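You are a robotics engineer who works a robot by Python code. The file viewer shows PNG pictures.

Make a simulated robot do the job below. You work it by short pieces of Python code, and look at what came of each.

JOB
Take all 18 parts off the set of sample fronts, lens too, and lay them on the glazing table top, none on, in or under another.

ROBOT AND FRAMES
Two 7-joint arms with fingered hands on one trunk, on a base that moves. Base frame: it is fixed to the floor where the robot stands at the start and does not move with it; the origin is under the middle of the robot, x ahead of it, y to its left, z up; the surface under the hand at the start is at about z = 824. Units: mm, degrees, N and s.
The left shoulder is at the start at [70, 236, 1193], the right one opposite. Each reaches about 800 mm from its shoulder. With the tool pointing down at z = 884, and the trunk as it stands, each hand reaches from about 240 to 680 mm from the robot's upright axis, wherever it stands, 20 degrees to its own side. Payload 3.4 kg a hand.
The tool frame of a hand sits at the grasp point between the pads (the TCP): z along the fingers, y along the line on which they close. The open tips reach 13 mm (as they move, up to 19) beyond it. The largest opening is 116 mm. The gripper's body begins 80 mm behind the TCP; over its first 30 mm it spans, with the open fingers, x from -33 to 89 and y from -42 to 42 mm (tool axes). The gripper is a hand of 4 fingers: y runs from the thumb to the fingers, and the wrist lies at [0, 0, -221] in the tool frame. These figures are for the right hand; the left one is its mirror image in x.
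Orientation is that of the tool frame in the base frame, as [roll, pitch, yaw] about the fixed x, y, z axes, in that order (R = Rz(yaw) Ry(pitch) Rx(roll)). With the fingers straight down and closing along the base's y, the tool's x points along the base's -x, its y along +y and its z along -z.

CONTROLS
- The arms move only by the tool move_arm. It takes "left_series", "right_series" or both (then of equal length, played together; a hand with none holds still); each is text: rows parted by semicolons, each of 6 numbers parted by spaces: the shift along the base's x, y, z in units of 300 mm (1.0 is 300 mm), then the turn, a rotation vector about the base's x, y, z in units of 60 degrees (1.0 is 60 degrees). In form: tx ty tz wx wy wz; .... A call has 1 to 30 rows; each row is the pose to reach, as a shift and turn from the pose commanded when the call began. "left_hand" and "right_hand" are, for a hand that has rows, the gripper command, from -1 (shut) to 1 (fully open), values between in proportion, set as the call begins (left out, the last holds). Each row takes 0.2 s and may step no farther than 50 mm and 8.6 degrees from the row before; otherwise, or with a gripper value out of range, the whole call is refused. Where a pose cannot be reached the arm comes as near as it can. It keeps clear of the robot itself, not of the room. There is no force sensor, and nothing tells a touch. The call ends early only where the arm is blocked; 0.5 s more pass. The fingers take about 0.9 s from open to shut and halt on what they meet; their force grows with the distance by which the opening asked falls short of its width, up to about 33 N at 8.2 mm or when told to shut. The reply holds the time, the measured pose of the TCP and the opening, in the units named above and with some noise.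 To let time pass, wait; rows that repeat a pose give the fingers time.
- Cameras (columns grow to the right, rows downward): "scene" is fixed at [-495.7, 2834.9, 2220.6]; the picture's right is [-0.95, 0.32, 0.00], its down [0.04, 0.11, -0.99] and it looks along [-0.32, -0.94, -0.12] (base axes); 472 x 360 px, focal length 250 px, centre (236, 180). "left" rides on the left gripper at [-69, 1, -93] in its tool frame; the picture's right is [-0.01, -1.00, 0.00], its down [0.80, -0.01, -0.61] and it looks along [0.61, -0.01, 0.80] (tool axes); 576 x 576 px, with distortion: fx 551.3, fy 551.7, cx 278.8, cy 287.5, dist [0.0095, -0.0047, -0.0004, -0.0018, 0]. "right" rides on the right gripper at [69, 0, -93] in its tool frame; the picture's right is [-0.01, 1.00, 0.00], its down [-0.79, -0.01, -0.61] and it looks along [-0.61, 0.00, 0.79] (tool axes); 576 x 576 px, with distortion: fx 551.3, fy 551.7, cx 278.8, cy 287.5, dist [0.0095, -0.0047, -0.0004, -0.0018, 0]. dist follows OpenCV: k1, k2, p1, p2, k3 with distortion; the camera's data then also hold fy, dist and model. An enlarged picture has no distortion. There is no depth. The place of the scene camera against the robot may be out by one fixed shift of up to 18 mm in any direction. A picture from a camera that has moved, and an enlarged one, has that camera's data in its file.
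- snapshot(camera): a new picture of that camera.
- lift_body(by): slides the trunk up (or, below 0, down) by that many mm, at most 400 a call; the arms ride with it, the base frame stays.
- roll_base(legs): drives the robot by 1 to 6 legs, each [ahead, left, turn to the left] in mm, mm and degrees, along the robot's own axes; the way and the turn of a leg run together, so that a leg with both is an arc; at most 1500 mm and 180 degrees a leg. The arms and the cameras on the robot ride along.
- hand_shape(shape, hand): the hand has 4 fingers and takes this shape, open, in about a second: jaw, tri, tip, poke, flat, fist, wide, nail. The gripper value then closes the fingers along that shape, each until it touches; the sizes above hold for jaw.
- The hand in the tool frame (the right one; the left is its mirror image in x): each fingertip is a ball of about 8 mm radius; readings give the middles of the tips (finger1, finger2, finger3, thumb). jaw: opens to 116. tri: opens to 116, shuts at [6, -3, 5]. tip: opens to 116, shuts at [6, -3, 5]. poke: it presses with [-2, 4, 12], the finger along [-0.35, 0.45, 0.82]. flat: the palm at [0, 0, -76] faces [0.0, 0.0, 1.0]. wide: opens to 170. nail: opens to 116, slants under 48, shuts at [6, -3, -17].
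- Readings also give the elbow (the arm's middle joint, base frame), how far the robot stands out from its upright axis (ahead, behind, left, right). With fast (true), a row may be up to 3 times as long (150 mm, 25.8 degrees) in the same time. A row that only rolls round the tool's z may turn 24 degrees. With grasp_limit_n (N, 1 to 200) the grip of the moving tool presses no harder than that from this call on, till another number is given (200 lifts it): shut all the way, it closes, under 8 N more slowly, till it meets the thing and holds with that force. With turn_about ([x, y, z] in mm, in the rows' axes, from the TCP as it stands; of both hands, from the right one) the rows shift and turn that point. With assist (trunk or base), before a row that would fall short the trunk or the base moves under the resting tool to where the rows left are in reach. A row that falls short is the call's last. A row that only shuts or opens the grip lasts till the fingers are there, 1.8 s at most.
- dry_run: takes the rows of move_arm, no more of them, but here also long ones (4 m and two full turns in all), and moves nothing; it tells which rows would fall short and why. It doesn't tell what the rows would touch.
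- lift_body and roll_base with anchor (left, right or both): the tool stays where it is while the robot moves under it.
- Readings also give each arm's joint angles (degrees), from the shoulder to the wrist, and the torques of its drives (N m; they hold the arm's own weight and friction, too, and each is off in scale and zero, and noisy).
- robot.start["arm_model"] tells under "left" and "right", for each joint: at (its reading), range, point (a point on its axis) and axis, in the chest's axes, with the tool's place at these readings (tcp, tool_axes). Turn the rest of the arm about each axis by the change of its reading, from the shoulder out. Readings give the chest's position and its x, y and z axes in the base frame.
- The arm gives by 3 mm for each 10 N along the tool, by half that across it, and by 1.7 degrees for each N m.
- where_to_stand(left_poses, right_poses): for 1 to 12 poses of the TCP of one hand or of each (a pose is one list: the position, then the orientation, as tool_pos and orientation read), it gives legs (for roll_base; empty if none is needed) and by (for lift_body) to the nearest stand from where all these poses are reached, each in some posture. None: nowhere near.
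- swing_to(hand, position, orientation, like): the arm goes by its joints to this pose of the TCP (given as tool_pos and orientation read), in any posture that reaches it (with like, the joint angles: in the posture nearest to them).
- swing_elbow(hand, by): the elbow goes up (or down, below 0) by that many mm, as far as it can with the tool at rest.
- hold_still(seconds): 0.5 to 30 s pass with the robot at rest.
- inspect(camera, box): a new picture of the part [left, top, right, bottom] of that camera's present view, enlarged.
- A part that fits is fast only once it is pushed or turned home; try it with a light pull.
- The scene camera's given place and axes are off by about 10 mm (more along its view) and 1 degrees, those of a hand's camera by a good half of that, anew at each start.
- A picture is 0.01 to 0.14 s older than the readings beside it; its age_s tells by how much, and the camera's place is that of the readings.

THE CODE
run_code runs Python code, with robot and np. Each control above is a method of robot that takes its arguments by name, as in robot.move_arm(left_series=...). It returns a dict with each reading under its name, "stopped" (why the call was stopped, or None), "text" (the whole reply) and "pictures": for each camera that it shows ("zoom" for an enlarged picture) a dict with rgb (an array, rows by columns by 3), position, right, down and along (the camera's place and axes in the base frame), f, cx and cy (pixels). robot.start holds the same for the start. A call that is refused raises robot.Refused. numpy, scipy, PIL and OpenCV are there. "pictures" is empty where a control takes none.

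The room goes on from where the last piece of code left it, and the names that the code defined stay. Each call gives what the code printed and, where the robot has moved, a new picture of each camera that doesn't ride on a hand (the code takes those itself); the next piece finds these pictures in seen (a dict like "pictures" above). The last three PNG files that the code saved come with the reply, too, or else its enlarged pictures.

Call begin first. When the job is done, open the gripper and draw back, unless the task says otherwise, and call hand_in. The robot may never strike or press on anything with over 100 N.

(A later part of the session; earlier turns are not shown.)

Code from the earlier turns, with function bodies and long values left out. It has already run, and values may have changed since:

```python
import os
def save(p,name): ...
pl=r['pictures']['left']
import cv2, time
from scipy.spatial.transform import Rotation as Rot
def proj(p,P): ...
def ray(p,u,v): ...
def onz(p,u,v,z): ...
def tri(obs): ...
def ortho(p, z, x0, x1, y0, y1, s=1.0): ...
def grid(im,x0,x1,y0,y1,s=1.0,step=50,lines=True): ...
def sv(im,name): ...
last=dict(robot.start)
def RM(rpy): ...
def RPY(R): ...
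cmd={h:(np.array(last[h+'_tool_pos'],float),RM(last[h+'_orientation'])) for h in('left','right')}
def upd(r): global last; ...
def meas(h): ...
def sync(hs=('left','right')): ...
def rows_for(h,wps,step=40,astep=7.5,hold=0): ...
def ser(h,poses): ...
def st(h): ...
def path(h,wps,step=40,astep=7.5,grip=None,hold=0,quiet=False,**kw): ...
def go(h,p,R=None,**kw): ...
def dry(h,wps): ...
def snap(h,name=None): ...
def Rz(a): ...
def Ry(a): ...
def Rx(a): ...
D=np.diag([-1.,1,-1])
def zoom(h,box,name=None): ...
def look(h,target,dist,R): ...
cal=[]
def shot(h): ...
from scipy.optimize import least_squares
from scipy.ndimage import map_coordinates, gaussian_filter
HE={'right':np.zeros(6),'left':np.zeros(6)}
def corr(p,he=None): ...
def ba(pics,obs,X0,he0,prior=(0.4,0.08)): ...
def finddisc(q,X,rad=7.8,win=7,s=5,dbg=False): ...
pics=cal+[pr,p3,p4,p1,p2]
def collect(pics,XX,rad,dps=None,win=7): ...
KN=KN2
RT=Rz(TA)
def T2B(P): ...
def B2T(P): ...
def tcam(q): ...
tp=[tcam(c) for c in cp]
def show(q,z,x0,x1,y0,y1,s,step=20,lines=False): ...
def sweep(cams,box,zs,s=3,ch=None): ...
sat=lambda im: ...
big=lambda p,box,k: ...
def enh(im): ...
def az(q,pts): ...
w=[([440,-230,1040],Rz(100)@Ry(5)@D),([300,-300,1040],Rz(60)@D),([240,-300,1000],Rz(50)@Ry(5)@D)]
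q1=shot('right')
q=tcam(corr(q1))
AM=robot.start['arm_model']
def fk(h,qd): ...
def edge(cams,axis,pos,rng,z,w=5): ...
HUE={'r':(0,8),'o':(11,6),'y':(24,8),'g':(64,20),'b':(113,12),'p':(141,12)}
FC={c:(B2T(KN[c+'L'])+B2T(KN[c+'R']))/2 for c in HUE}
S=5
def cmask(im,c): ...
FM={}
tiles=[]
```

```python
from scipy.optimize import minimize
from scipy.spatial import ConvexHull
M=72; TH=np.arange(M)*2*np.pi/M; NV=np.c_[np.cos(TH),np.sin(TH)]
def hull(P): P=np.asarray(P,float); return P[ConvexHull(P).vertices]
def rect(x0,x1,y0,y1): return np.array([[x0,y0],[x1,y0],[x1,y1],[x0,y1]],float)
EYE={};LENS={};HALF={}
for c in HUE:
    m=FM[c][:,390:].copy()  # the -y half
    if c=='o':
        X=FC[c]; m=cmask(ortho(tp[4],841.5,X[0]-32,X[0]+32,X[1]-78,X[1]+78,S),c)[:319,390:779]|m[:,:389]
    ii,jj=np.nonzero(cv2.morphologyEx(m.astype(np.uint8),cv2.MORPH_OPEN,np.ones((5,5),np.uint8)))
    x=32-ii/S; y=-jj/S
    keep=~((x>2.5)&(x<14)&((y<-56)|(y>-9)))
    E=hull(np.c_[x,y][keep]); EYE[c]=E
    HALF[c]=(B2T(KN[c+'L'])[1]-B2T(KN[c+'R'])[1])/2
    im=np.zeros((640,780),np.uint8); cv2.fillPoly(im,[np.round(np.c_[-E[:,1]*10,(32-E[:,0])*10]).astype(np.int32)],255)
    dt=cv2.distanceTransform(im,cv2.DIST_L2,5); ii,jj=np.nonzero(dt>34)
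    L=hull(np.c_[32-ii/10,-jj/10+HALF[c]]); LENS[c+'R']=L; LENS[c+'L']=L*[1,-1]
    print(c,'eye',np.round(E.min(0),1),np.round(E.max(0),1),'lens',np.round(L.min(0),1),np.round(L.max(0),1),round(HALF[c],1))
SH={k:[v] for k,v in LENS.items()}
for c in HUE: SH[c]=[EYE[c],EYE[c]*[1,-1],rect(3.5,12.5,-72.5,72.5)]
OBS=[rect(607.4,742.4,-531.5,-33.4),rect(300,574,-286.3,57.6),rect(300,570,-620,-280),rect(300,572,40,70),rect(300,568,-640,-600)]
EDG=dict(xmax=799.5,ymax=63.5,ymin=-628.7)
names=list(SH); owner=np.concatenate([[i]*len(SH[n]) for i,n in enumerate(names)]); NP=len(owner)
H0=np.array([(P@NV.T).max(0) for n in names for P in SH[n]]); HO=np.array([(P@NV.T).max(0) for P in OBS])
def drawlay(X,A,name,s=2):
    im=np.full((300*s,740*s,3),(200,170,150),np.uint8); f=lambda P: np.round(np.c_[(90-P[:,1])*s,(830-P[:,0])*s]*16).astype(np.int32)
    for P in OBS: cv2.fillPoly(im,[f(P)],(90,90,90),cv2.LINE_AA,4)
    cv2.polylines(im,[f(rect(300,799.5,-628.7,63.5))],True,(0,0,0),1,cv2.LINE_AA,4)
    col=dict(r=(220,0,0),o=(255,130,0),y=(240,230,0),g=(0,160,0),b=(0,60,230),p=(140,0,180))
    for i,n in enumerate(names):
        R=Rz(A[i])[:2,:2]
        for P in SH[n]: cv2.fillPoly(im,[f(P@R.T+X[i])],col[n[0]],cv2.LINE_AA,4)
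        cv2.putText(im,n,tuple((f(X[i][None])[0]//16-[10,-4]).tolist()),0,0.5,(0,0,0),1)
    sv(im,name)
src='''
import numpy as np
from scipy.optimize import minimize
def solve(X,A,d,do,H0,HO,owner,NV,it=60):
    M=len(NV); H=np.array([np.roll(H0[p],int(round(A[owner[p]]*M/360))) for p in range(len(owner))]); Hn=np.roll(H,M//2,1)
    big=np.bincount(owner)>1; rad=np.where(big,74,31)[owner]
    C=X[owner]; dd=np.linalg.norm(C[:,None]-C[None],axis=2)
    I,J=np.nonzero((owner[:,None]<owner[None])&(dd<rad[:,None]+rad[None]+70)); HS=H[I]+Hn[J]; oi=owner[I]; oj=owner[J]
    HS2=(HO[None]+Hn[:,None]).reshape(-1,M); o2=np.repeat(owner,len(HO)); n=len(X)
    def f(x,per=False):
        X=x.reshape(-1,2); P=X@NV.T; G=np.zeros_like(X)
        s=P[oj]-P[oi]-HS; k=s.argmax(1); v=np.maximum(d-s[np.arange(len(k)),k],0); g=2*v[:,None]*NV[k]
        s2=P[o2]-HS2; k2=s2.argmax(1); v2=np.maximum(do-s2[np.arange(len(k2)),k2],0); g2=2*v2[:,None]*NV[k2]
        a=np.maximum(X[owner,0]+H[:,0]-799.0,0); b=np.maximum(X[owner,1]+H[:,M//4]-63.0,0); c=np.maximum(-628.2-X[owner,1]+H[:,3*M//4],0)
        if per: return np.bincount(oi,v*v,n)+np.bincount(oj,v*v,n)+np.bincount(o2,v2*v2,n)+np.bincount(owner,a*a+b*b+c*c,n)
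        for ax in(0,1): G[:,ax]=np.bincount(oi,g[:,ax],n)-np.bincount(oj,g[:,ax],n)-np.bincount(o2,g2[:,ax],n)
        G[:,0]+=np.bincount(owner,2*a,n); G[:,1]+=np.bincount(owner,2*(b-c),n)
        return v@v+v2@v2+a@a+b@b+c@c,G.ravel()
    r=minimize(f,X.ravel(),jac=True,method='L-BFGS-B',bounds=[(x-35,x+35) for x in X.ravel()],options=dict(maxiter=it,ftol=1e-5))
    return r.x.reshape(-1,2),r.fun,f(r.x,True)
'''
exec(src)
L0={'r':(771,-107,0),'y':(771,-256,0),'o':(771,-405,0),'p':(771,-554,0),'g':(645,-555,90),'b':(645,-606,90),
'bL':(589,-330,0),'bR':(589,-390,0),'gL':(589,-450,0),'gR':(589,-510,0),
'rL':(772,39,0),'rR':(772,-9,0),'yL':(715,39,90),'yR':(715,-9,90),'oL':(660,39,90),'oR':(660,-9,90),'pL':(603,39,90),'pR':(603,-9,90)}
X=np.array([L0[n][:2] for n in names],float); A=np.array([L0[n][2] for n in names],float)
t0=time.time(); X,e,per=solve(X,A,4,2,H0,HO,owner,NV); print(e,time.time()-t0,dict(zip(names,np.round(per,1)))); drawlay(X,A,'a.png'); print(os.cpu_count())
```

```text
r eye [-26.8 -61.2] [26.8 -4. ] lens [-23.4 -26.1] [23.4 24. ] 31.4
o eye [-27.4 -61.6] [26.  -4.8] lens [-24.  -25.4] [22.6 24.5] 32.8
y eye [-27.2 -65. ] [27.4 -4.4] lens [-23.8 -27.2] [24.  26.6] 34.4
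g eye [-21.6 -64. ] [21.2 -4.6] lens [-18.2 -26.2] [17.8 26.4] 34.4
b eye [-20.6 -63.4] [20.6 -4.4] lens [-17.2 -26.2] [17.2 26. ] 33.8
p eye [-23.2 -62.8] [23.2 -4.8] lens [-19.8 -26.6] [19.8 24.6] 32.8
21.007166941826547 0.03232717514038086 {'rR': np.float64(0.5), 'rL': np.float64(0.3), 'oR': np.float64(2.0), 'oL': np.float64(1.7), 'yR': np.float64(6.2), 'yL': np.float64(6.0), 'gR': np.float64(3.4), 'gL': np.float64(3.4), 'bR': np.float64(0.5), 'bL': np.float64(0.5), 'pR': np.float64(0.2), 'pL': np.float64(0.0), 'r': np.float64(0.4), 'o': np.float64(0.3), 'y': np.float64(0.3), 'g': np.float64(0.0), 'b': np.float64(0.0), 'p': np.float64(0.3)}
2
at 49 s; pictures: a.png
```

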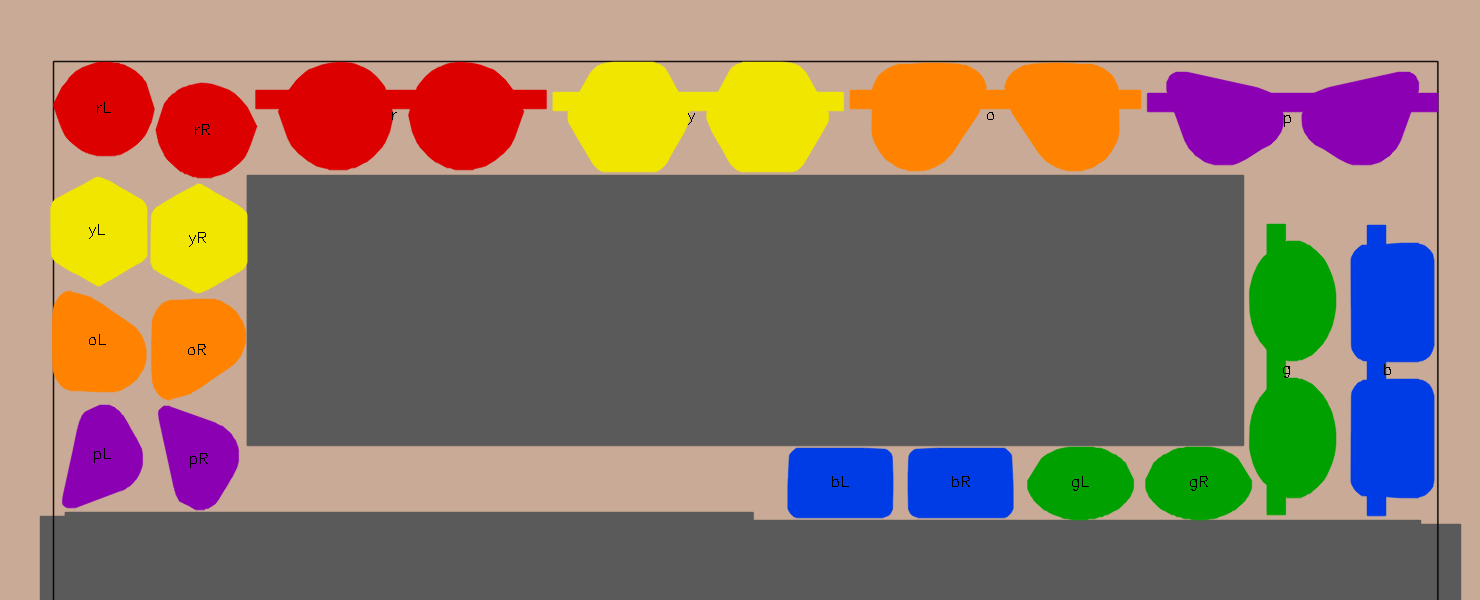

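```python
circ=lambda a,b: np.c_[a*np.cos(TH),b*np.sin(TH)]
LENS['rR']=LENS['rL']=circ(23.2,23.2); EYE['r']=circ(26.6,26.6)+[0,-HALF['r']]
LENS['gR']=LENS['gL']=circ(18,26); EYE['g']=circ(21.4,29.5)+[0,-HALF['g']]
LENS['yR']=LENS['yR']*[23.3/23.9,26.5/26.9]; LENS['yL']=LENS['yR']*[1,-1]; EYE['y']=EYE['y']*[26.8/27.3,1]
SH={k:[LENS[k]] for k in names[:12]}
for c in HUE: SH[c]=[EYE[c],EYE[c]*[1,-1],rect(3.5,12.5,-72.5,72.5)]
H0=np.array([(P@NV.T).max(0) for n in names for P in SH[n]])
rng=np.random.default_rng(1)
def anneal(X,A,d,do,secs,T=1.0):
    X,e,per=solve(X,A,d,do,H0,HO,owner,NV); best=(e,X.copy(),A.copy()); t0=time.time(); n=0
    while time.time()-t0<secs:
        X2,A2=X.copy(),A.copy(); w=per+per.mean()*0.5+1e-6; i=rng.choice(18,p=w/w.sum()); u=rng.random(); n+=1
        if u<0.3: A2[i]=(A2[i]+(rng.choice([-90,-45,-30,-15,15,30,45,90,180]) if i<12 else 180))%360; X2[i]+=rng.normal(0,3,2)
        elif u<0.65:
            j=rng.integers(12) if i<12 else 12+rng.integers(6); X2[[i,j]]=X2[[j,i]]; A2[[i,j]]=A2[[j,i]]
            if i<12 and rng.random()<0.5: A2[i]=rng.integers(24)*15
        elif u<0.85 and i<12:
            X2[i]=[(rng.uniform(595,775),rng.uniform(-12,40)),(rng.uniform(590,775),rng.uniform(-605,-550)),(771,rng.uniform(-605,40)),(589,rng.uniform(-540,-300))][rng.integers(4)]; A2[i]=rng.integers(4)*90
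        else: X2[i]+=rng.normal(0,12,2)
        X2,e2,per2=solve(X2,A2,d,do,H0,HO,owner,NV,40)
        if e2<e+T*(1-(time.time()-t0)/secs)*-np.log(rng.random()): X,A,e,per=X2,A2,e2,per2
        if e<best[0]: best=(e,X.copy(),A.copy())
    return best+(n,)
res=[]
b=anneal(X,A,6,2.5,40,1.5); res.append(b); print(b[0],b[3]); drawlay(b[1],b[2],'a.png')
L1={'r':(771,-200,0),'y':(771,-350,0),'o':(771,-500,0),'p':(650,38,90),'g':(645,-555,90),'b':(645,-606,90),
'bL':(589,-330,0),'bR':(589,-390,0),'gL':(589,-450,0),'gR':(589,-510,0),
'rL':(772,39,0),'rR':(772,-9,0),'yL':(771,-60,90),'yR':(765,-603,90),'oL':(715,-9,90),'oR':(660,-9,90),'pL':(771,-105,90),'pR':(603,-9,90)}
b=anneal(np.array([L1[n][:2] for n in names],float),np.array([L1[n][2] for n in names],float),6,2.5,40,1.5); res.append(b); print(b[0],b[3]); drawlay(b[1],b[2],'b.png')
```

```text
4.694831315924638 3812
10.480000000000537 4200
at 49 s; pictures: a.png, b.png
```

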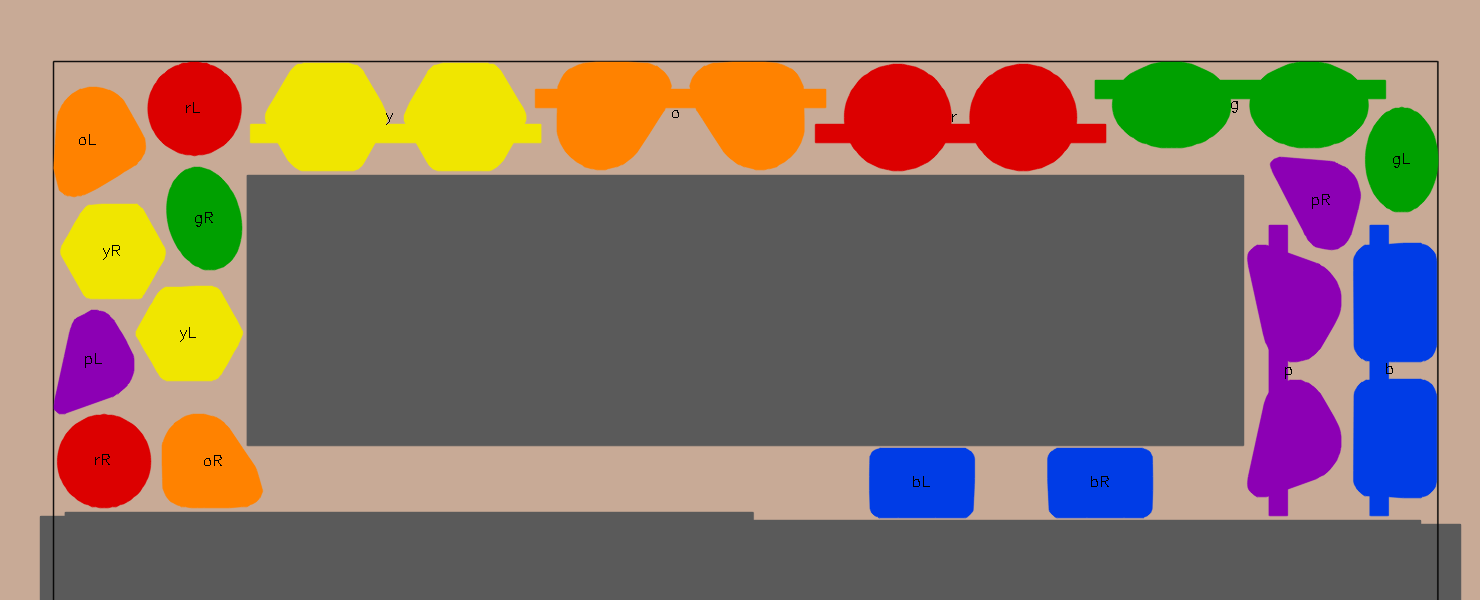

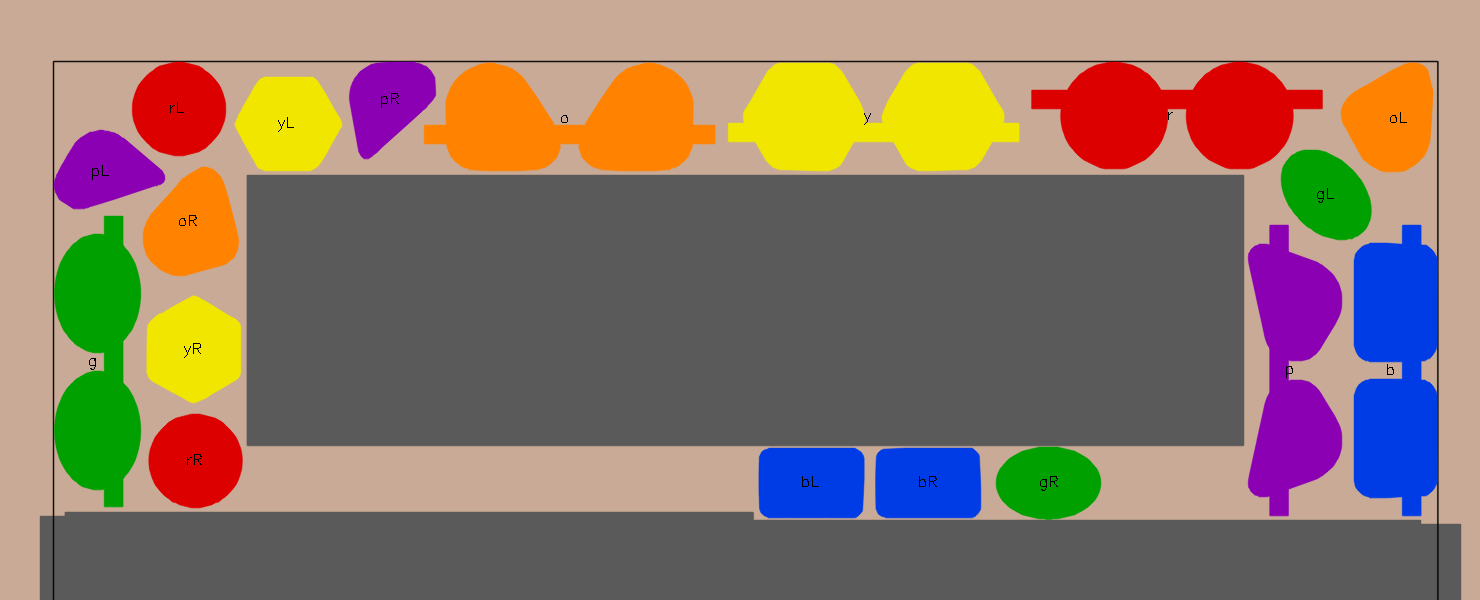

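```python
Xb,e=tri([(tp[1],565,73),(q,474,141)]); print('button',np.round(Xb),e)
zb=Xb[2]-10
sv(np.hstack([show(q,zb-60,-100,420,-300,300,1.3,50),show(tp[4],zb-10,-100,420,-300,300,1.3,50)]),'a.png')
TIP={'right':np.array([-19,0,4.3]),'left':np.array([19,0,4.3])}
def Rp(h,psi,phi): return Rz(psi)@Ry(-phi)@(Rz(180)@D if h=='right' else D)   # in table axes
def poseT(h,P,psi,phi):
    R=Rp(h,psi,phi); return np.asarray(P,float)-R@TIP[h],R
def pose(h,P,psi,phi):
    p,R=poseT(h,P,psi,phi); return T2B(p),RT@R
def fkfast(h,qd):
    m=AM[h]; R=np.eye(3); t=np.zeros(3); pts=np.zeros((7,3)); ax=np.zeros((7,3))
    for i in range(7):
        p=_P[h][i]; a=_A[h][i]; pts[i]=R@p+t; ax[i]=R@a; th=np.radians(qd[i]-m['at'][i])
        Ri=np.eye(3)+np.sin(th)*_K[h][i]+(1-np.cos(th))*_K2[h][i]; t=t+R@(p-Ri@p); R=R@Ri
    return R@_T[h]+t,R@_R[h],pts,ax
_P={h:np.array(AM[h]['point']) for h in AM}; _A={h:np.array(AM[h]['axis'])/np.linalg.norm(AM[h]['axis'],axis=1)[:,None] for h in AM}
_K={h:[np.array([[0,-a[2],a[1]],[a[2],0,-a[0]],[-a[1],a[0],0]]) for a in _A[h]] for h in AM}; _K2={h:[k@k for k in _K[h]] for h in AM}
_R={h:np.array(AM[h]['tool_axes']).T for h in AM}; _T={h:np.array(AM[h]['tcp'])+[5,0,-1] for h in AM}
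def ik(h,p,R,q0,n=60):
    lo,hi=np.array(AM[h]['range']).T; mid=(lo+hi)/2; hw=(hi-lo)/2; qd=np.array(q0,float)
    for it in range(n):
        pp,RR,pts,ax=fkfast(h,qd); e=np.r_[(p-pp)/200,cv2.Rodrigues(R@RR.T)[0].ravel()]
        J=np.vstack([np.cross(ax,pp-pts).T/200,ax.T]); Jp=J.T@np.linalg.inv(J@J.T+0.002*np.eye(6))
        u=(qd-mid)/hw; dq=Jp@e+(np.eye(7)-Jp@J)@(-0.25*u**5)*(it<n-8)
        dq=np.degrees(dq); dq*=min(1,20/np.abs(dq).max()); qd=np.clip(qd+dq,lo,hi)
    return qd,np.linalg.norm(e)*200,pts,np.min(np.minimum(qd-lo,hi-qd))
Q0={'right':[60,50,-60,100,-60,40,-20],'left':[60,50,-60,100,-60,40,-20]}
def test(stand,items):
    for h,P,psi,phi in items:
        p,R=poseT(h,P,psi,phi); c=np.array(stand[:3],float); Rh=Rz(stand[3])
        qd,e,pts,mg=ik(h,Rh.T@(p-c),Rh.T@R,Q0[h]); print(h,P,psi,'err %.1f mg %.0f'%(e,mg),np.round(qd),'elbow',np.round(Rh@pts[3]+c))
items=[('right',[387,-233,849],0,50),('right',[387,-30,843],0,50),('right',[535,-200,843],0,50),('right',[771,-250,830],0,50),('right',[771,-550,830],0,50),('right',[645,-603,830],-90,50),('right',[645,-555,830],-90,50),('right',[589,-450,834],0,50),('right',[750,-600,834],-45,50),
('left',[387,-233,849],0,50),('left',[387,3,849],0,50),('left',[535,-235,849],0,50),('left',[771,40,834],0,50),('left',[771,-110,830],0,50),('left',[700,40,834],45,50),('left',[600,40,834],60,50)]
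test((90,-150,1170,0),items)
```

```text
button [132. 130. 244.] [array([-0.2, -0. ]), array([0.1, 0.1])]
right [387, -233, 849] 0 err 6.8 mg 0 [ 110.  -10. -140.  144. -141.   94.   77.] elbow [ 414. -318. 1240.]
right [387, -30, 843] 0 err 10.6 mg 0 [  85.  -23. -118.  105. -137.  102.   47.] elbow [ 397. -255. 1139.]
right [535, -200, 843] 0 err 0.0 mg 11 [  97.   17. -129.  122. -153.   80.   37.] elbow [ 425. -443. 1185.]
right [771, -250, 830] 0 err 0.0 mg 17 [  81.   19. -109.   69. -147.   46.   -4.] elbow [ 419. -450. 1118.]
right [771, -550, 830] 0 err 0.0 mg 40 [  61.   53.  -78.   66. -124.   26.  -61.] elbow [ 324. -586. 1087.]
right [645, -603, 830] -90 err 0.0 mg 26 [  83.   38. -114.   63. -126.   89.   36.] elbow [ 386. -531. 1131.]
right [645, -555, 830] -90 err 0.0 mg 23 [  84.   33. -116.   64. -123.   92.   41.] elbow [ 398. -510. 1133.]
right [589, -450, 834] 0 err 12.4 mg 0 [  22.   74.  -51.  122. -164.   47.  -19.] elbow [ 210. -641. 1087.]
right [750, -600, 834] -45 err 0.0 mg 22 [  80.   43. -109.   63. -142.   55.    6.] elbow [ 369. -553. 1126.]
left [387, -233, 849] 0 err 0.3 mg 0 [  92.  -23. -122.  113. -133.  100.   55.] elbow [ 399.  -42. 1164.]
left [387, 3, 849] 0 err 87.7 mg 0 [ 109.   -2. -147.  144. -156.   97.   81.] elbow [ 422.   59. 1237.]
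left [535, -235, 849] 0 err 0.0 mg 14 [  92.   -9. -121.   99. -140.   82.   35.] elbow [ 423.   19. 1166.]
left [771, 40, 834] 0 err 0.0 mg 12 [  74.   35.  -99.   77. -152.   43.  -14.] elbow [ 387.  221. 1100.]
left [771, -110, 830] 0 err 0.0 mg 19 [  81.    8. -114.   62. -145.   48.    0.] elbow [ 426.   99. 1117.]
left [700, 40, 834] 45 err 0.0 mg 27 [  87.   16. -120.   76. -134.   81.   32.] elbow [ 426.  137. 1141.]
left [600, 40, 834] 60 err 0.0 mg 20 [  92.   14. -125.   91. -121.   95.   55.] elbow [ 428.  133. 1162.]
at 49 s; pictures: a.png
```

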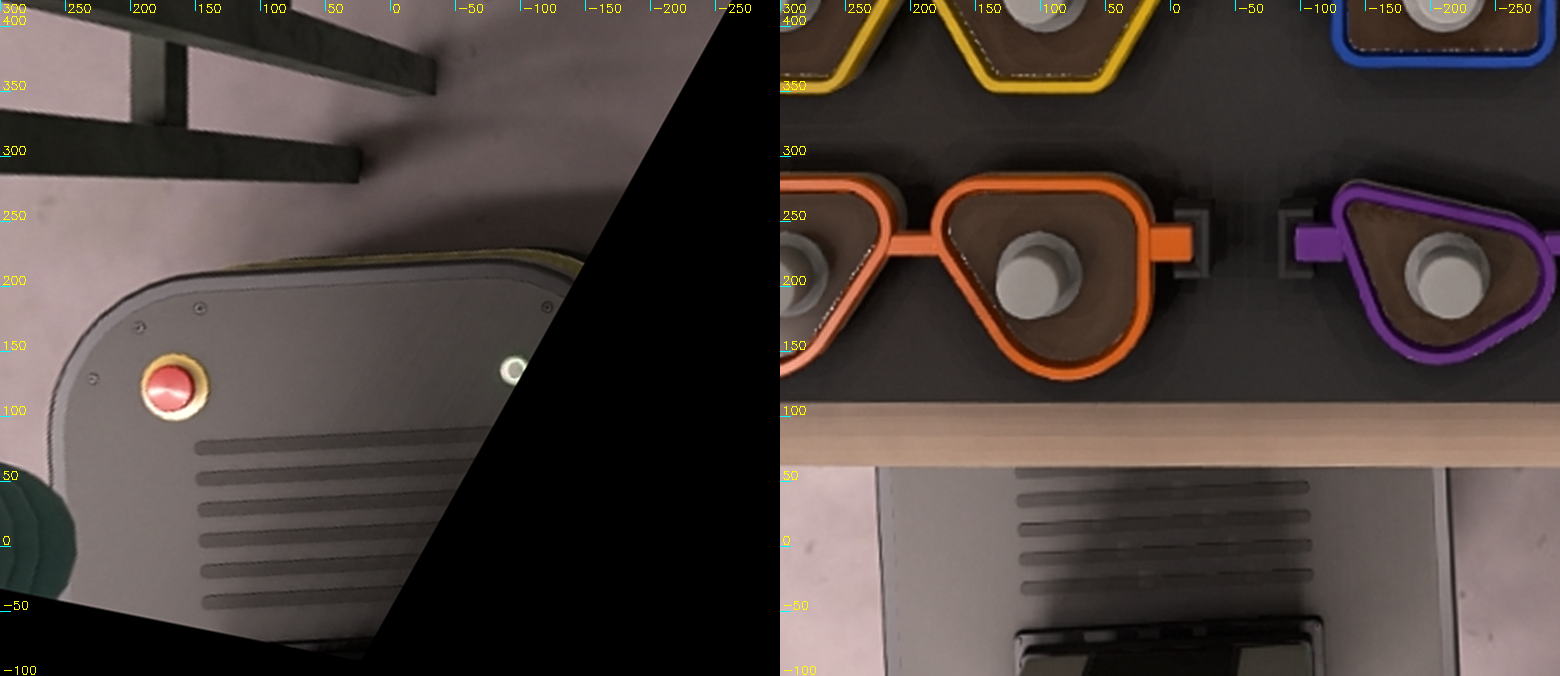

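```python
def marg(stand,it,seed=None):
    h,P,psi,phi=it; p,R=poseT(h,P,psi,phi); c=np.array(stand[:3],float); Rh=Rz(stand[3])
    qd,e,pts,mg=ik(h,Rh.T@(p-c),Rh.T@R,Q0[h] if seed is None else seed,40); return (mg if e<1.5 else -e),qd,Rh@pts[3]+c
Q0={'right':[85,40,-110,90,-120,70,10],'left':[85,40,-110,90,-120,70,10]}
t0=time.time()
for xr in (0,40,80):
  for z in (1020,1100,1180):
    for yr in (-40,-150):
        print(xr,yr,z,' '.join('%4.0f'%marg((xr,yr,z,0),it)[0] for it in items))
print(time.time()-t0)
```

```text
0 -40 1020 -135   13   19   47  -47  -22  -11   41  -44  -31    3  -18   27  -96  -28   14
code23:26: RuntimeWarning: divide by zero encountered in scalar divide
  dq=np.degrees(dq); dq*=min(1,20/np.abs(dq).max()); qd=np.clip(qd+dq,lo,hi)
0 -150 1020  -20   10   29   29   29    9   15   32    9   15 -104   21   45   16   31   19
0 -40 1100  -91   17   11   42  -66  -32  -20   35  -63  -40    7  -34   22  -99  -48   12
0 -150 1100    1    7   19   25   10  -11   -8   19  -17   11  -62   19   40   -8   28   22
0 -40 1180  -97   17   -8   20 -109  -46  -36   22  -66  -44   12  -72  -26 -107  -50    5
0 -150 1180    8    6    9  -29  -45  -28  -27    6  -36    9  -29   16   26  -48   19   27
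40 -40 1020 -420    9   10   40   21   31   25   32   27  -52  -12   -7   37  -59   16   14
40 -150 1020  -65    6   21   39   56   19   16   22   36   11 -190   21   38   30   31   18
40 -40 1100 -197   12    8   32   -9   25   32   30   -2  -61    2  -21   31  -97   13   16
40 -150 1100  -35    3   19   32   51   25   22   15   33    6 -122   18   29   26   32   20
40 -40 1180 -127   14  -24   25  -51  -16   -2   13  -44  -57   11  -46   26  -98    0   14
40 -150 1180    5    2    9   27   36   27   30    1   29    5  -30   16   22   18   30   23
80 -40 1020 -388    5    2   34   51   24   20   23   36  -78  -39  -10   34   12   22   14
80 -150 1020 -103    2   14   34   54   15   13   13   31    7 -527   19   32   35   27   17
80 -40 1100 -866    9    5   24   45   31   26   26   33  -87   -8  -22   25    9   20   15
80 -150 1100  -70   -8   17   25   49   21   18   11   27    1 -183   16   22   27   29   18
80 -40 1180  -93    8  -40   15   28   36   34    3   33  -74    8  -38   18  -71   16   17
80 -150 1180    1   -5    9   17   46   28   24  -20   23    1  -78   14   13   20   28   21
5.53990626335144
at 49 s; pictures: none, as the robot has not moved
```

```python
def sgo(h,wps,**kw):
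    t=dry(h,wps)
    if not t.startswith('every row'): print('NOT MOVED:',t.split('\n')[0]); return None
    return path(h,wps,**kw)
sync(['right'])
LR=lambda psi,phi: RT@Rp('left',psi,phi)
lv=[look('left',[470,-60,845],330,LR(0,15)),look('left',[470,-80,845],300,LR(-45,35)),look('left',[470,-90,845],320,LR(-90,15)),look('left',[480,-90,845],330,LR(-140,5)),look('left',[500,-110,845],290,LR(-60,60)),look('left',[520,-100,845],280,LR(10,50))]
for v in lv: print(np.round(v[0]))
print(dry('left',lv))
```

```text
[ 553.  -65. 1043.]
[ 475.  -87. 1029.]
[ 465. -169. 1033.]
[ 387. -159. 1025.]
[ 469.  -52. 1006.]
[ 486. -105. 1006.]
every row is in reach
left fingertips at the last pose, as now bent (base frame): [[492.0, -38.0, 1017.0], [468.0, -41.0, 987.0], [484.0, -172.0, 987.0], [508.0, -169.0, 1017.0]]
at 49 s; pictures: scene
```

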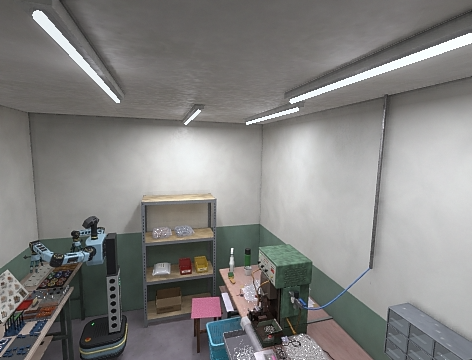

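```python
sgo('right',[([420,-400,1060],RT@Rp('right',-40,15))]); print(last['right_elbow'],last['stands out'])
lcal=[]
for v in lv:
    r=sgo('left',[v])
    if r is None: continue
    print('   elbow',last['left_elbow'],last['stands out']); lcal.append(shot('left'))
sv(np.vstack([np.hstack([c['rgb'] for c in lcal[:3]]),np.hstack([c['rgb'] for c in lcal[3:6]])]),'a.png')
```

```text
right [420.8, -398.5, 1058.7] [-179.5, -14.8, -43.2] w 116.1 q [121.1, 86.1, -108.4, 120.4, -96.3, 95.9, -14.3] t 52.7
[114.3, -509.6, 1219.4] [574.0, 263.0, 493.0, 572.0]
left [552.0, -64.2, 1040.4] [-179.9, 14.8, 177.1] w 115.7 q [97.6, -0.5, -90.6, 64.9, -96.0, 85.7, -27.2] t 54.8
   elbow [343.6, 205.4, 1238.0] [615.0, 263.0, 287.0, 574.0]
left [471.8, -86.1, 1028.3] [179.7, 35.1, 131.6] w 115.7 q [95.2, 21.7, -93.4, 107.8, -110.1, 60.3, -45.3] t 57.5
   elbow [333.7, 312.0, 1224.2] [548.0, 263.0, 363.0, 573.0]
left [462.7, -167.7, 1032.9] [-179.9, 14.9, 86.8] w 115.7 q [95.3, -8.6, -87.7, 61.5, -80.2, 79.9, -113.1] t 59.9
   elbow [333.6, 166.4, 1224.1] [540.0, 263.0, 294.0, 574.0]
left [384.4, -158.4, 1025.2] [-179.8, 5.3, 37.0] w 115.7 q [96.3, -12.0, -88.1, 70.2, -79.8, 90.1, -150.6] t 62.4
   elbow [329.0, 148.0, 1229.4] [494.0, 263.0, 296.0, 574.0]
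left [467.2, -51.7, 1005.7] [-179.8, 59.9, 117.2] w 115.7 q [65.1, 43.9, -80.4, 120.0, -127.2, 33.5, -69.3] t 66.1
   elbow [268.8, 404.4, 1116.4] [544.0, 263.0, 469.0, 573.0]
left [482.4, -104.5, 1004.5] [179.5, 50.2, -173.2] w 115.7 q [74.9, -6.0, -88.0, 93.4, -154.8, 104.9, 6.6] t 69.2
   elbow [329.6, 179.3, 1132.3] [519.0, 263.0, 292.0, 574.0]
at 70 s; pictures: scene, a.png
```

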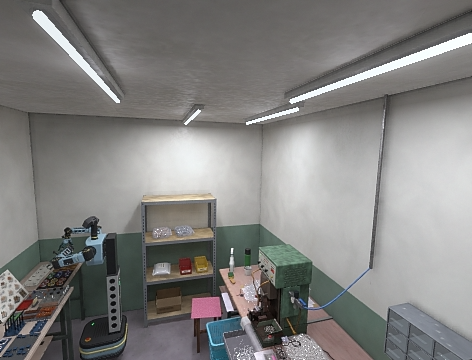

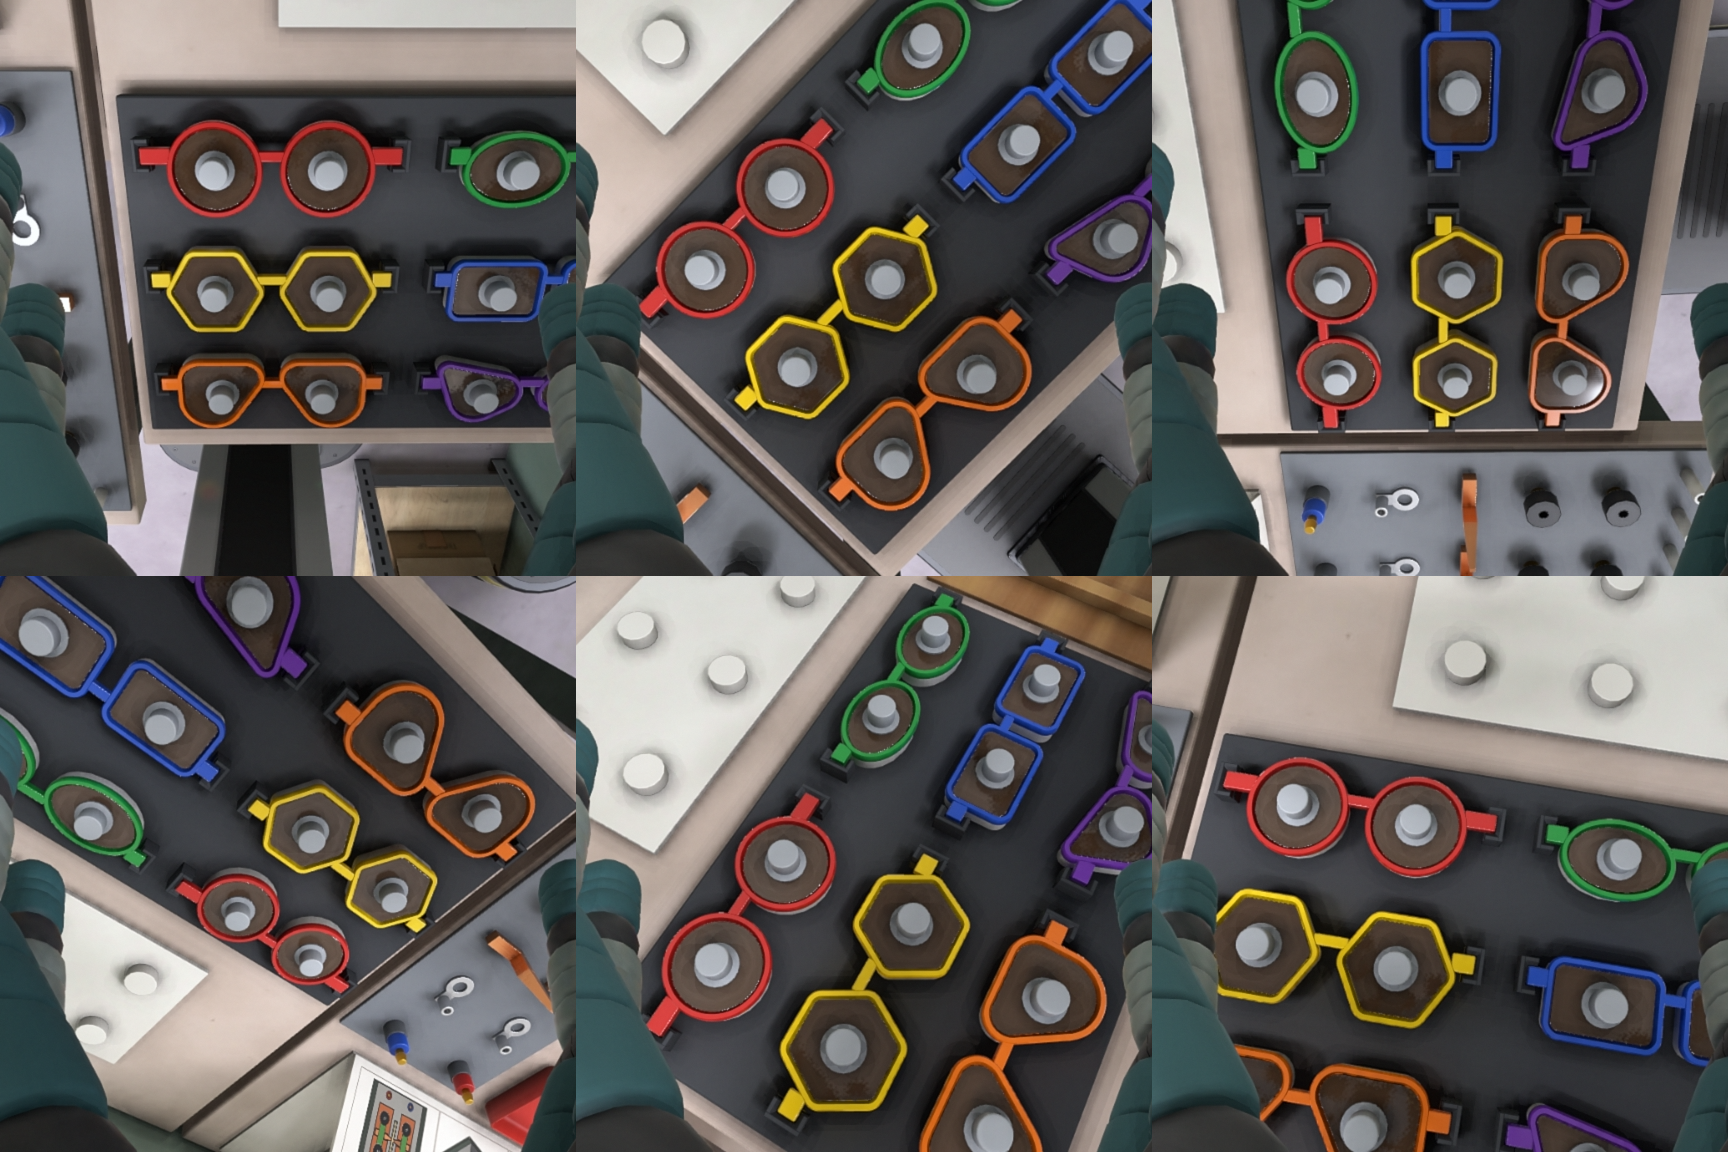

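```python
man=[(0,'rL',213,171),(0,'rR',326,171),(0,'oL',219,398),(0,'pL',483,397),(1,'rL',124,271),(1,'gL',350,45),(1,'oL',316,460),(2,'gL',163,95),(2,'oL',421,384),(2,'rL',184,378),(3,'rL',311,387),(3,'bL',160,148),(3,'oL',483,241),(4,'rL',137,386),(4,'gR',358,54),(4,'oR',476,422),(5,'rL',143,225),(5,'bL',455,430)]
s=least_squares(lambda he:np.r_[np.concatenate([proj(corr(lcal[i],he),KN[k])-[u,v] for i,k,u,v in man]),he[:3]/6,he[3:]/0.7],np.zeros(6)); print(np.round(s.x,2),np.std(s.fun)); HE['left']=s.x
def ba2(pics,obs,X0,prior=(0.4,0.08)):
    keys=list(obs); n=len(pics); hi=[0 if p['hand']=='right' else 1 for p in pics]
    I=np.array([[j,i,u,v] for j,k in enumerate(keys) for i,u,v in obs[k]])
    def f(x):
        he=x[:12].reshape(2,6); dp=x[12:12+6*n].reshape(n,6); X=x[12+6*n:].reshape(-1,3); res=[]
        for i,p in enumerate(pics):
            m=I[:,1]==i
            if m.any(): res.append(((proj(corr(p,he[hi[i]]+dp[i]),X[I[m,0].astype(int)])-I[m,2:])/0.2).ravel())
        return np.r_[np.concatenate(res),(dp[:,:3]/prior[0]).ravel(),(dp[:,3:]/prior[1]).ravel(),he[:,:3].ravel()/6,he[:,3:].ravel()/0.7]
    s=least_squares(f,np.r_[HE['right'],HE['left'],np.zeros(6*n),np.concatenate([X0[k] for k in keys])],loss='soft_l1',f_scale=2)
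    sd=np.sqrt(np.diag(np.linalg.inv(s.jac.T@s.jac)))
    return s.x[:12].reshape(2,6),s.x[12:12+6*n].reshape(n,6),dict(zip(keys,s.x[12+6*n:].reshape(-1,3))),sd[:12],np.sqrt(np.mean(s.fun[:2*len(I)]**2))*0.2,sd[-3:]
pl['hand']='left'
allp=pics+[q1]+lcal+[pl]
obs,T=collect(allp,KN,7.8,win=4)
he2,dp2,KN2,sd,rms,sdx=ba2(allp,obs,KN)
print(np.round(he2,2),np.round(sd,2),rms,sdx); print(np.round(dp2,2))
for k in KN2: print(k,np.round(B2T(KN2[k]),1),len(obs[k]))
```

```text
[-5.99 -1.5  -5.03 -1.61  0.28  0.25] 2.85159720491545
[[ 5.92  2.08 -1.61  0.31  0.81  0.21]
 [-6.07  1.34 -3.06 -1.03  0.18  0.32]] [0.31 0.36 0.72 0.05 0.05 0.08 0.36 0.33 0.71 0.06 0.06 0.08] 0.08079689490635213 [0.28686682 0.30784435 0.54795425]
[[ 0.   -0.2  -0.15  0.04 -0.   -0.02]
 [-0.27 -0.06  0.04 -0.02 -0.01 -0.13]
 [ 0.14  0.19 -0.57  0.07 -0.02  0.06]
 [-0.23  0.26  0.07 -0.09 -0.06  0.01]
 [-0.24 -0.65  0.51  0.1  -0.07 -0.02]
 [-0.22  0.17 -0.13 -0.06  0.01 -0.06]
 [-0.05  0.15  0.09 -0.05 -0.04  0.01]
 [ 0.79 -0.17 -0.19  0.02  0.2   0.11]
 [ 0.    0.    0.    0.   -0.   -0.  ]
 [ 0.    0.    0.    0.   -0.    0.  ]
 [ 0.31  0.19  0.32  0.01  0.06  0.04]
 [ 0.75  0.09  0.37 -0.03  0.02  0.03]
 [-0.09 -0.17 -0.2   0.01  0.    0.02]
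 [-0.61  0.48  0.76 -0.06 -0.12  0.02]
 [-0.49 -0.42 -0.97  0.03  0.01 -0.03]
 [ 0.74  0.16  0.91  0.02  0.11  0.02]
 [ 0.11  0.07 -0.61 -0.03  0.01 -0.01]
 [-0.24 -0.18 -0.21  0.04 -0.04 -0.04]]
pR [ 387.3 -233.4  853.8] 6
pL [ 387.  -167.5  853.8] 11
oR [386.8 -61.5 853.9] 12
oL [386.6   4.5 854. ] 10
bR [ 461.2 -234.2  853.9] 12
bL [ 461.  -166.2  853.9] 15
yR [460.7 -62.8 853.9] 14
yL [460.6   6.3 853.9] 12
gR [ 535.2 -234.5  853.8] 9
gL [ 535.  -165.5  853.9] 15
rR [534.7 -59.6 853.9] 14
rL [534.5   3.4 854. ] 11
at 70 s; pictures: none, as the robot has not moved
```

```python
HE['right'],HE['left']=he2; KN=KN2
dv=KN['rL']+KN['yL']+KN['oL']-KN['gR']-KN['bR']-KN['pR']; TA=np.degrees(np.arctan2(-dv[0],dv[1])); RT=Rz(TA); print(TA)
KT={k:B2T(v) for k,v in KN.items()}
tp=[tcam(corr(p,HE[p['hand']]+dp2[i])) for i,p in enumerate(allp)]
sc=seen['scene']; print('shelf foot',np.round(B2T(onz(sc,146,327,0))),'robot base',np.round(B2T(onz(sc,103,340,200))))
sv(show(tp[-1],0,-900,300,-900,300,0.6,100),'a.png')
sgo('left',[pose('left',[520,60,980],0,40)])
sgo('right',[pose('right',[600,-230,980],0,40)]); print(last['right_elbow'],last['stands out'])
```

```text
-2.707526752871669
shelf foot [-351. -306.    0.] robot base [ 54.  56. 200.]
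left [532.4, 34.9, 992.7] [-179.9, 40.4, 177.1] w 115.7 q [83.5, 28.3, -91.0, 111.4, -136.9, 82.4, -6.2] t 71.6
right [600.9, -260.7, 993.5] [-179.5, -39.7, -3.3] w 116.1 q [106.0, 57.3, -115.0, 107.5, -122.2, 54.7, -23.3] t 73.7
[238.5, -451.5, 1232.4] [634.0, 263.0, 396.0, 526.0]
at 74 s; pictures: scene, a.png
```

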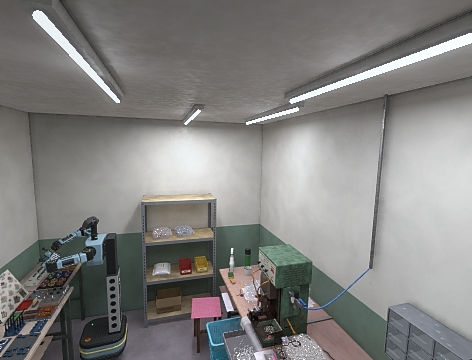

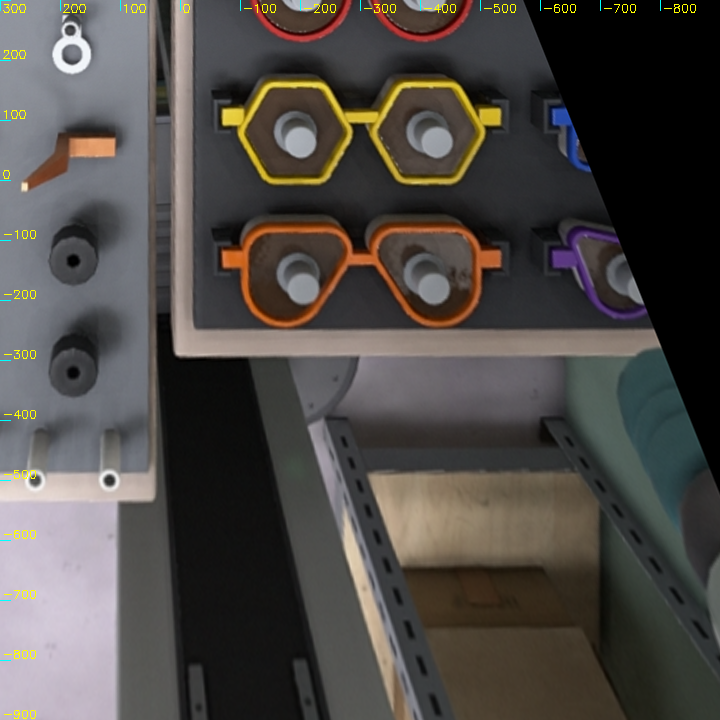

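```python
r=upd(robot.swing_elbow(hand='right',by=-130)); st('right'); print(last['right_elbow'],last['stands out'],last['chest position'])
def standT():
    x,y,hd=last['robot x, y, heading']; p=B2T([x,y,0]); return np.array([p[0],p[1],hd-TA])
def roll_to(x,y,hd=0):
    s=standT(); d=Rz(-s[2])@np.array([x-s[0],y-s[1],0])
    r=upd(robot.roll_base(legs=[[float(d[0]),float(d[1]),float(hd-s[2])]])); sync()
    print('stand',np.round(standT(),1),r['stopped'],'out',last['stands out']); return r
if last['stands out'][3]<500:
    roll_to(40,-90)
    for h in('left','right'):
        p=shot(h); save(p,h+'.png'); qq=tcam(corr(p))
        for k in KT:
            d=finddisc(qq,KT[k],7.8,7)
            if d is not None and d['sd']<5 and d['mu']>90 and d['n']>=24: print(h,k,np.round(d['P']-KT[k],1))
```

```text
right [601.4, -260.4, 993.2] [-179.7, -40.0, -3.0] w 116.1 q [53.7, 53.8, -51.9, 107.4, -136.9, 74.9, -42.0] t 75.5
[225.5, -445.5, 1110.9] [634.0, 263.0, 396.0, 520.0] [3.6, -1.0, 1198.5]
at 75 s; pictures: scene
```

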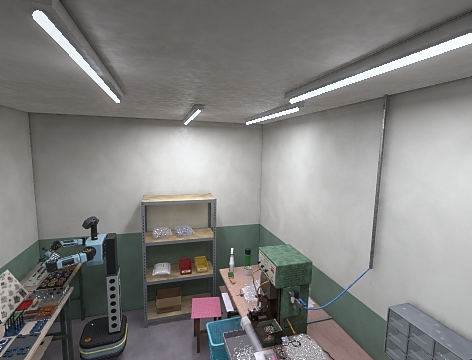

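```python
MOUNT={}; MS={'left':[],'right':[]}
def camR(p):
    C=np.stack([p['right'],p['down'],p['along']],1); U,_,Vt=np.linalg.svd(C); return U@Vt
def addm(p):
    t,R=p['tool']; MS[p['hand']].append((R.T@(p['position']-t),R.T@camR(p)))
def mount():
    for h in MS:
        MOUNT[h]=(np.mean([m[0] for m in MS[h]],0),Rot.from_matrix([m[1] for m in MS[h]]).mean().as_matrix())
for p in cal+[q1]+lcal: addm(p)
for i in range(8):
    for h in MS: addm(shot(h))
mount()
for h in MS: print(h,np.round(MOUNT[h][0],2),np.round(np.std([m[0] for m in MS[h]],0),2),np.round(MOUNT[h][1].T,4))
def toolof(p):
    t,Cm=MOUNT[p['hand']]; R=camR(p)@Cm.T; return p['position']-R@t,R
def G(w): return -1+2*w/116
def view(h,name=None):
    p=shot(h); addm(p); t,R=toolof(p); q=tcam(corr(p)); q['tT']=B2T(t); q['RT']=RT.T@R; q['pinch']=q['tT']+q['RT']@TIP[h]; q['raw']=p
    if name: save(p,name)
    return q
sgo('right',[pose('right',[600,-330,980],0,40)])
P=KT['rL'].copy(); P[2]=885
sgo('left',[pose('left',P,0,50)],grip=G(22),hold=3)
q=view('left'); print(q['pinch'],last['left_fingertips'])
d=finddisc(q,KT['rL'],7.8,6); print(d['P']-KT['rL'],d['r'])
def mark(q,pts,name=None,k=1):
    im=cv2.resize(np.asarray(q['rgb']).astype(np.uint8),None,fx=k,fy=k,interpolation=cv2.INTER_CUBIC)
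    for P,rad in pts:
        uv=(proj(q,P)+0.5)*k-0.5; rr=rad*q['f']/np.linalg.norm(P-q['position'])*k
        cv2.circle(im,(int(uv[0]*16),int(uv[1]*16)),int(rr*16),(255,0,0),1,cv2.LINE_AA,4)
    if name: sv(im,name)
    return im
def tips(q): return [(q['tT']+q['RT']@np.array(t),8) for t in last[q['hand']+'_fingertips']]
mark(q,tips(q)+[(KT['rL'],7.8)],'a.png',2);
```

```text
left [-70.12   1.45 -91.93] [0.71 0.44 0.95] [[-0.0098 -1.      0.0013]
 [ 0.7943 -0.0086 -0.6075]
 [ 0.6074 -0.0049  0.7943]]
right [ 69.91   1.18 -93.36] [0.89 0.82 0.54] [[-0.0076  1.      0.0013]
 [-0.7943 -0.0052 -0.6075]
 [-0.6075 -0.0057  0.7943]]
right [598.9, -359.3, 994.9] [-179.4, -40.0, -3.0] w 116.1 q [49.6, 67.1, -47.5, 103.7, -125.8, 64.0, -53.4] t 84.8
left [540.0, -24.5, 900.3] [179.8, 49.9, 177.1] w 22.7 q [76.4, 14.1, -104.0, 98.9, -157.8, 77.4, 8.6] t 86.6
[5.30964527e+02 8.23423269e-01 8.82474694e+02] [[-19.1, 19.5, 4.7], [18.9, 18.6, 4.8], [18.6, -18.8, 5.5], [-19.5, -18.2, 4.9]]
[0.41651668 0.03690057 0.        ] 7.857156377490999
at 87 s; pictures: scene, a.png
```

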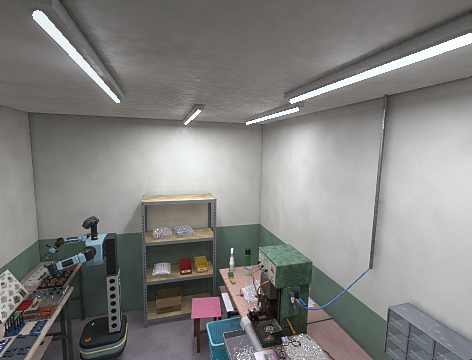

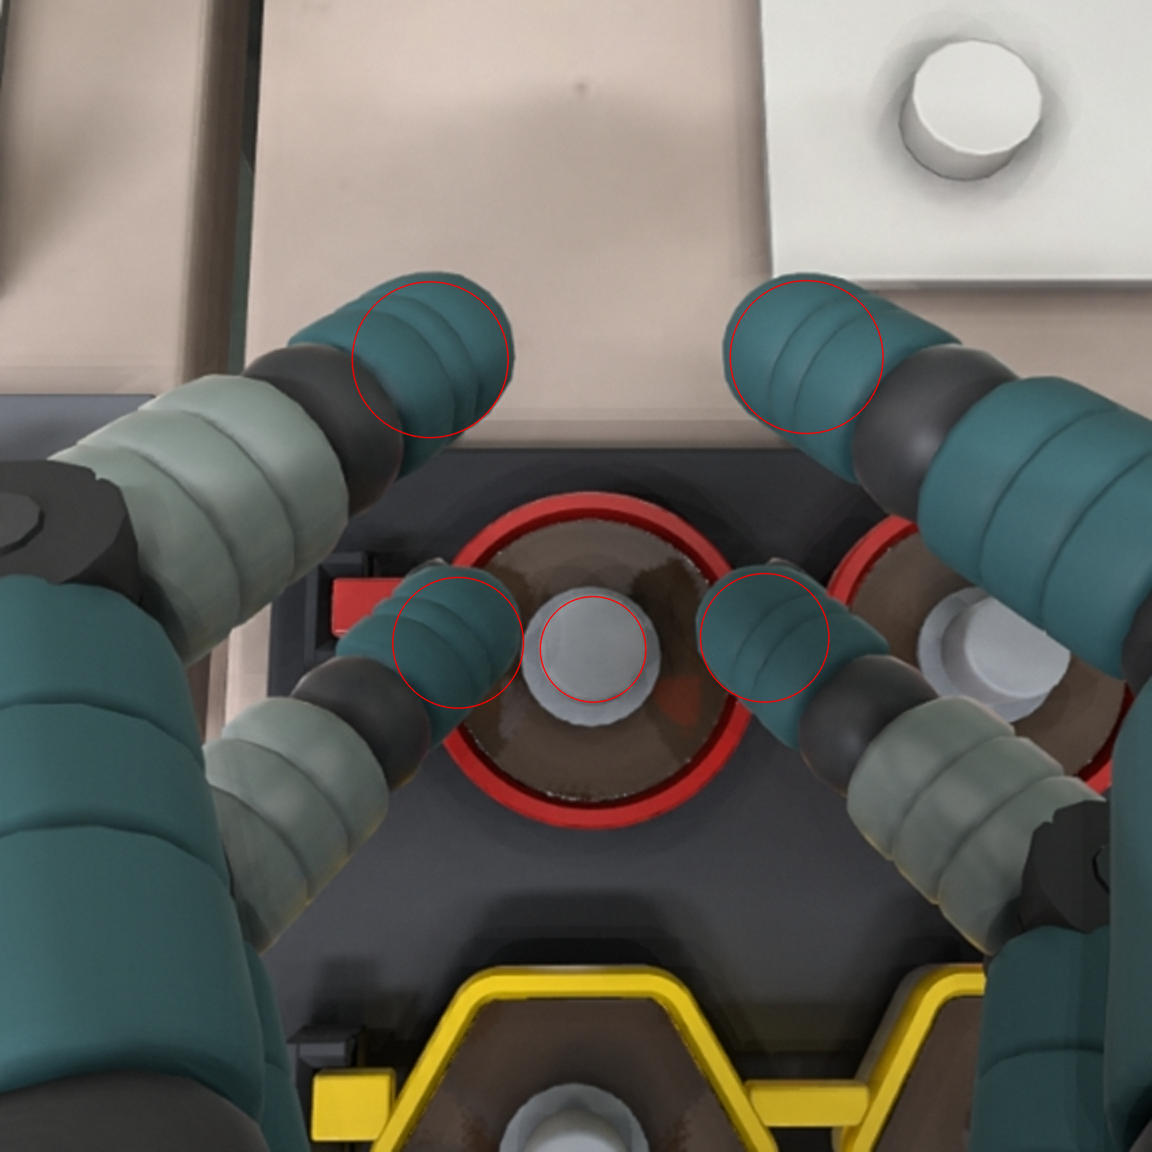

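```python
MOUNT['left']=(np.array([-69.3,1.0,-92.7]),Rot.from_matrix([m[1] for m in MS['left'][:7]]).mean().as_matrix())
MOUNT['right']=(np.array([69.2,0.4,-93.1]),Rot.from_matrix([m[1] for m in MS['right'][:7]]).mean().as_matrix())
np.set_printoptions(suppress=True,precision=2,linewidth=150)
def shift(h,dT,**kw):
    kw.setdefault('quiet',True); return go(h,cmd[h][0]+T2B(dT),**kw)
def fine(h,P,psi,phi,tol=0.5,n=3,step=10):
    Rt=Rp(h,psi,phi)
    for i in range(n+1):
        q=view(h); e=np.asarray(P,float)-q['pinch']; dR=Rt@q['RT'].T; ea=np.degrees(np.linalg.norm(Rot.from_matrix(dR).as_rotvec()))
        if (np.linalg.norm(e)<tol and ea<0.4) or i==n: break
        if np.linalg.norm(e)>12: print('large error',e); break
        if ea<0.3: dR=np.eye(3)
        pn=cmd[h][0]+T2B(e+q['RT']@TIP[h]-dR@q['RT']@TIP[h])
        go(h,pn,RT@dR@RT.T@cmd[h][1],step=step,quiet=True)
    print('fine',h,'pinch',q['pinch'],'err',e,round(ea,2),'its',i)
    return q
P=KT['rL']+[0.3,0,0]; P[2]=866
shift('left',[0,0,-17],step=10)
q=fine('left',P,0,50)
d=finddisc(q,KT['rL'],7.8,6); print(d['P']-KT['rL'],d['r'])
shift('left',[0,0,850-q['pinch'][2]],step=5)
q=view('left'); print(q['pinch'],last['left_fingertips'],last['left_joint torques'])
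mark(q,tips(q)+[(KT['rL'],7.8)],'a.png',2);
```

```text
fine left pinch [533.92   1.37 864.19] err [0.88 0.52 1.81] 0.32 its 3
[-0.21  0.31  0.  ] 8.072822737341603
[534.67   1.02 851.1 ] [[-19.1, 19.5, 4.7], [18.9, 18.6, 4.8], [18.6, -18.8, 5.5], [-19.5, -18.2, 4.9]] [11.03, -1.71, 5.37, -0.39, -0.92, 0.17, 0.26]
at 94 s; pictures: scene, a.png
```

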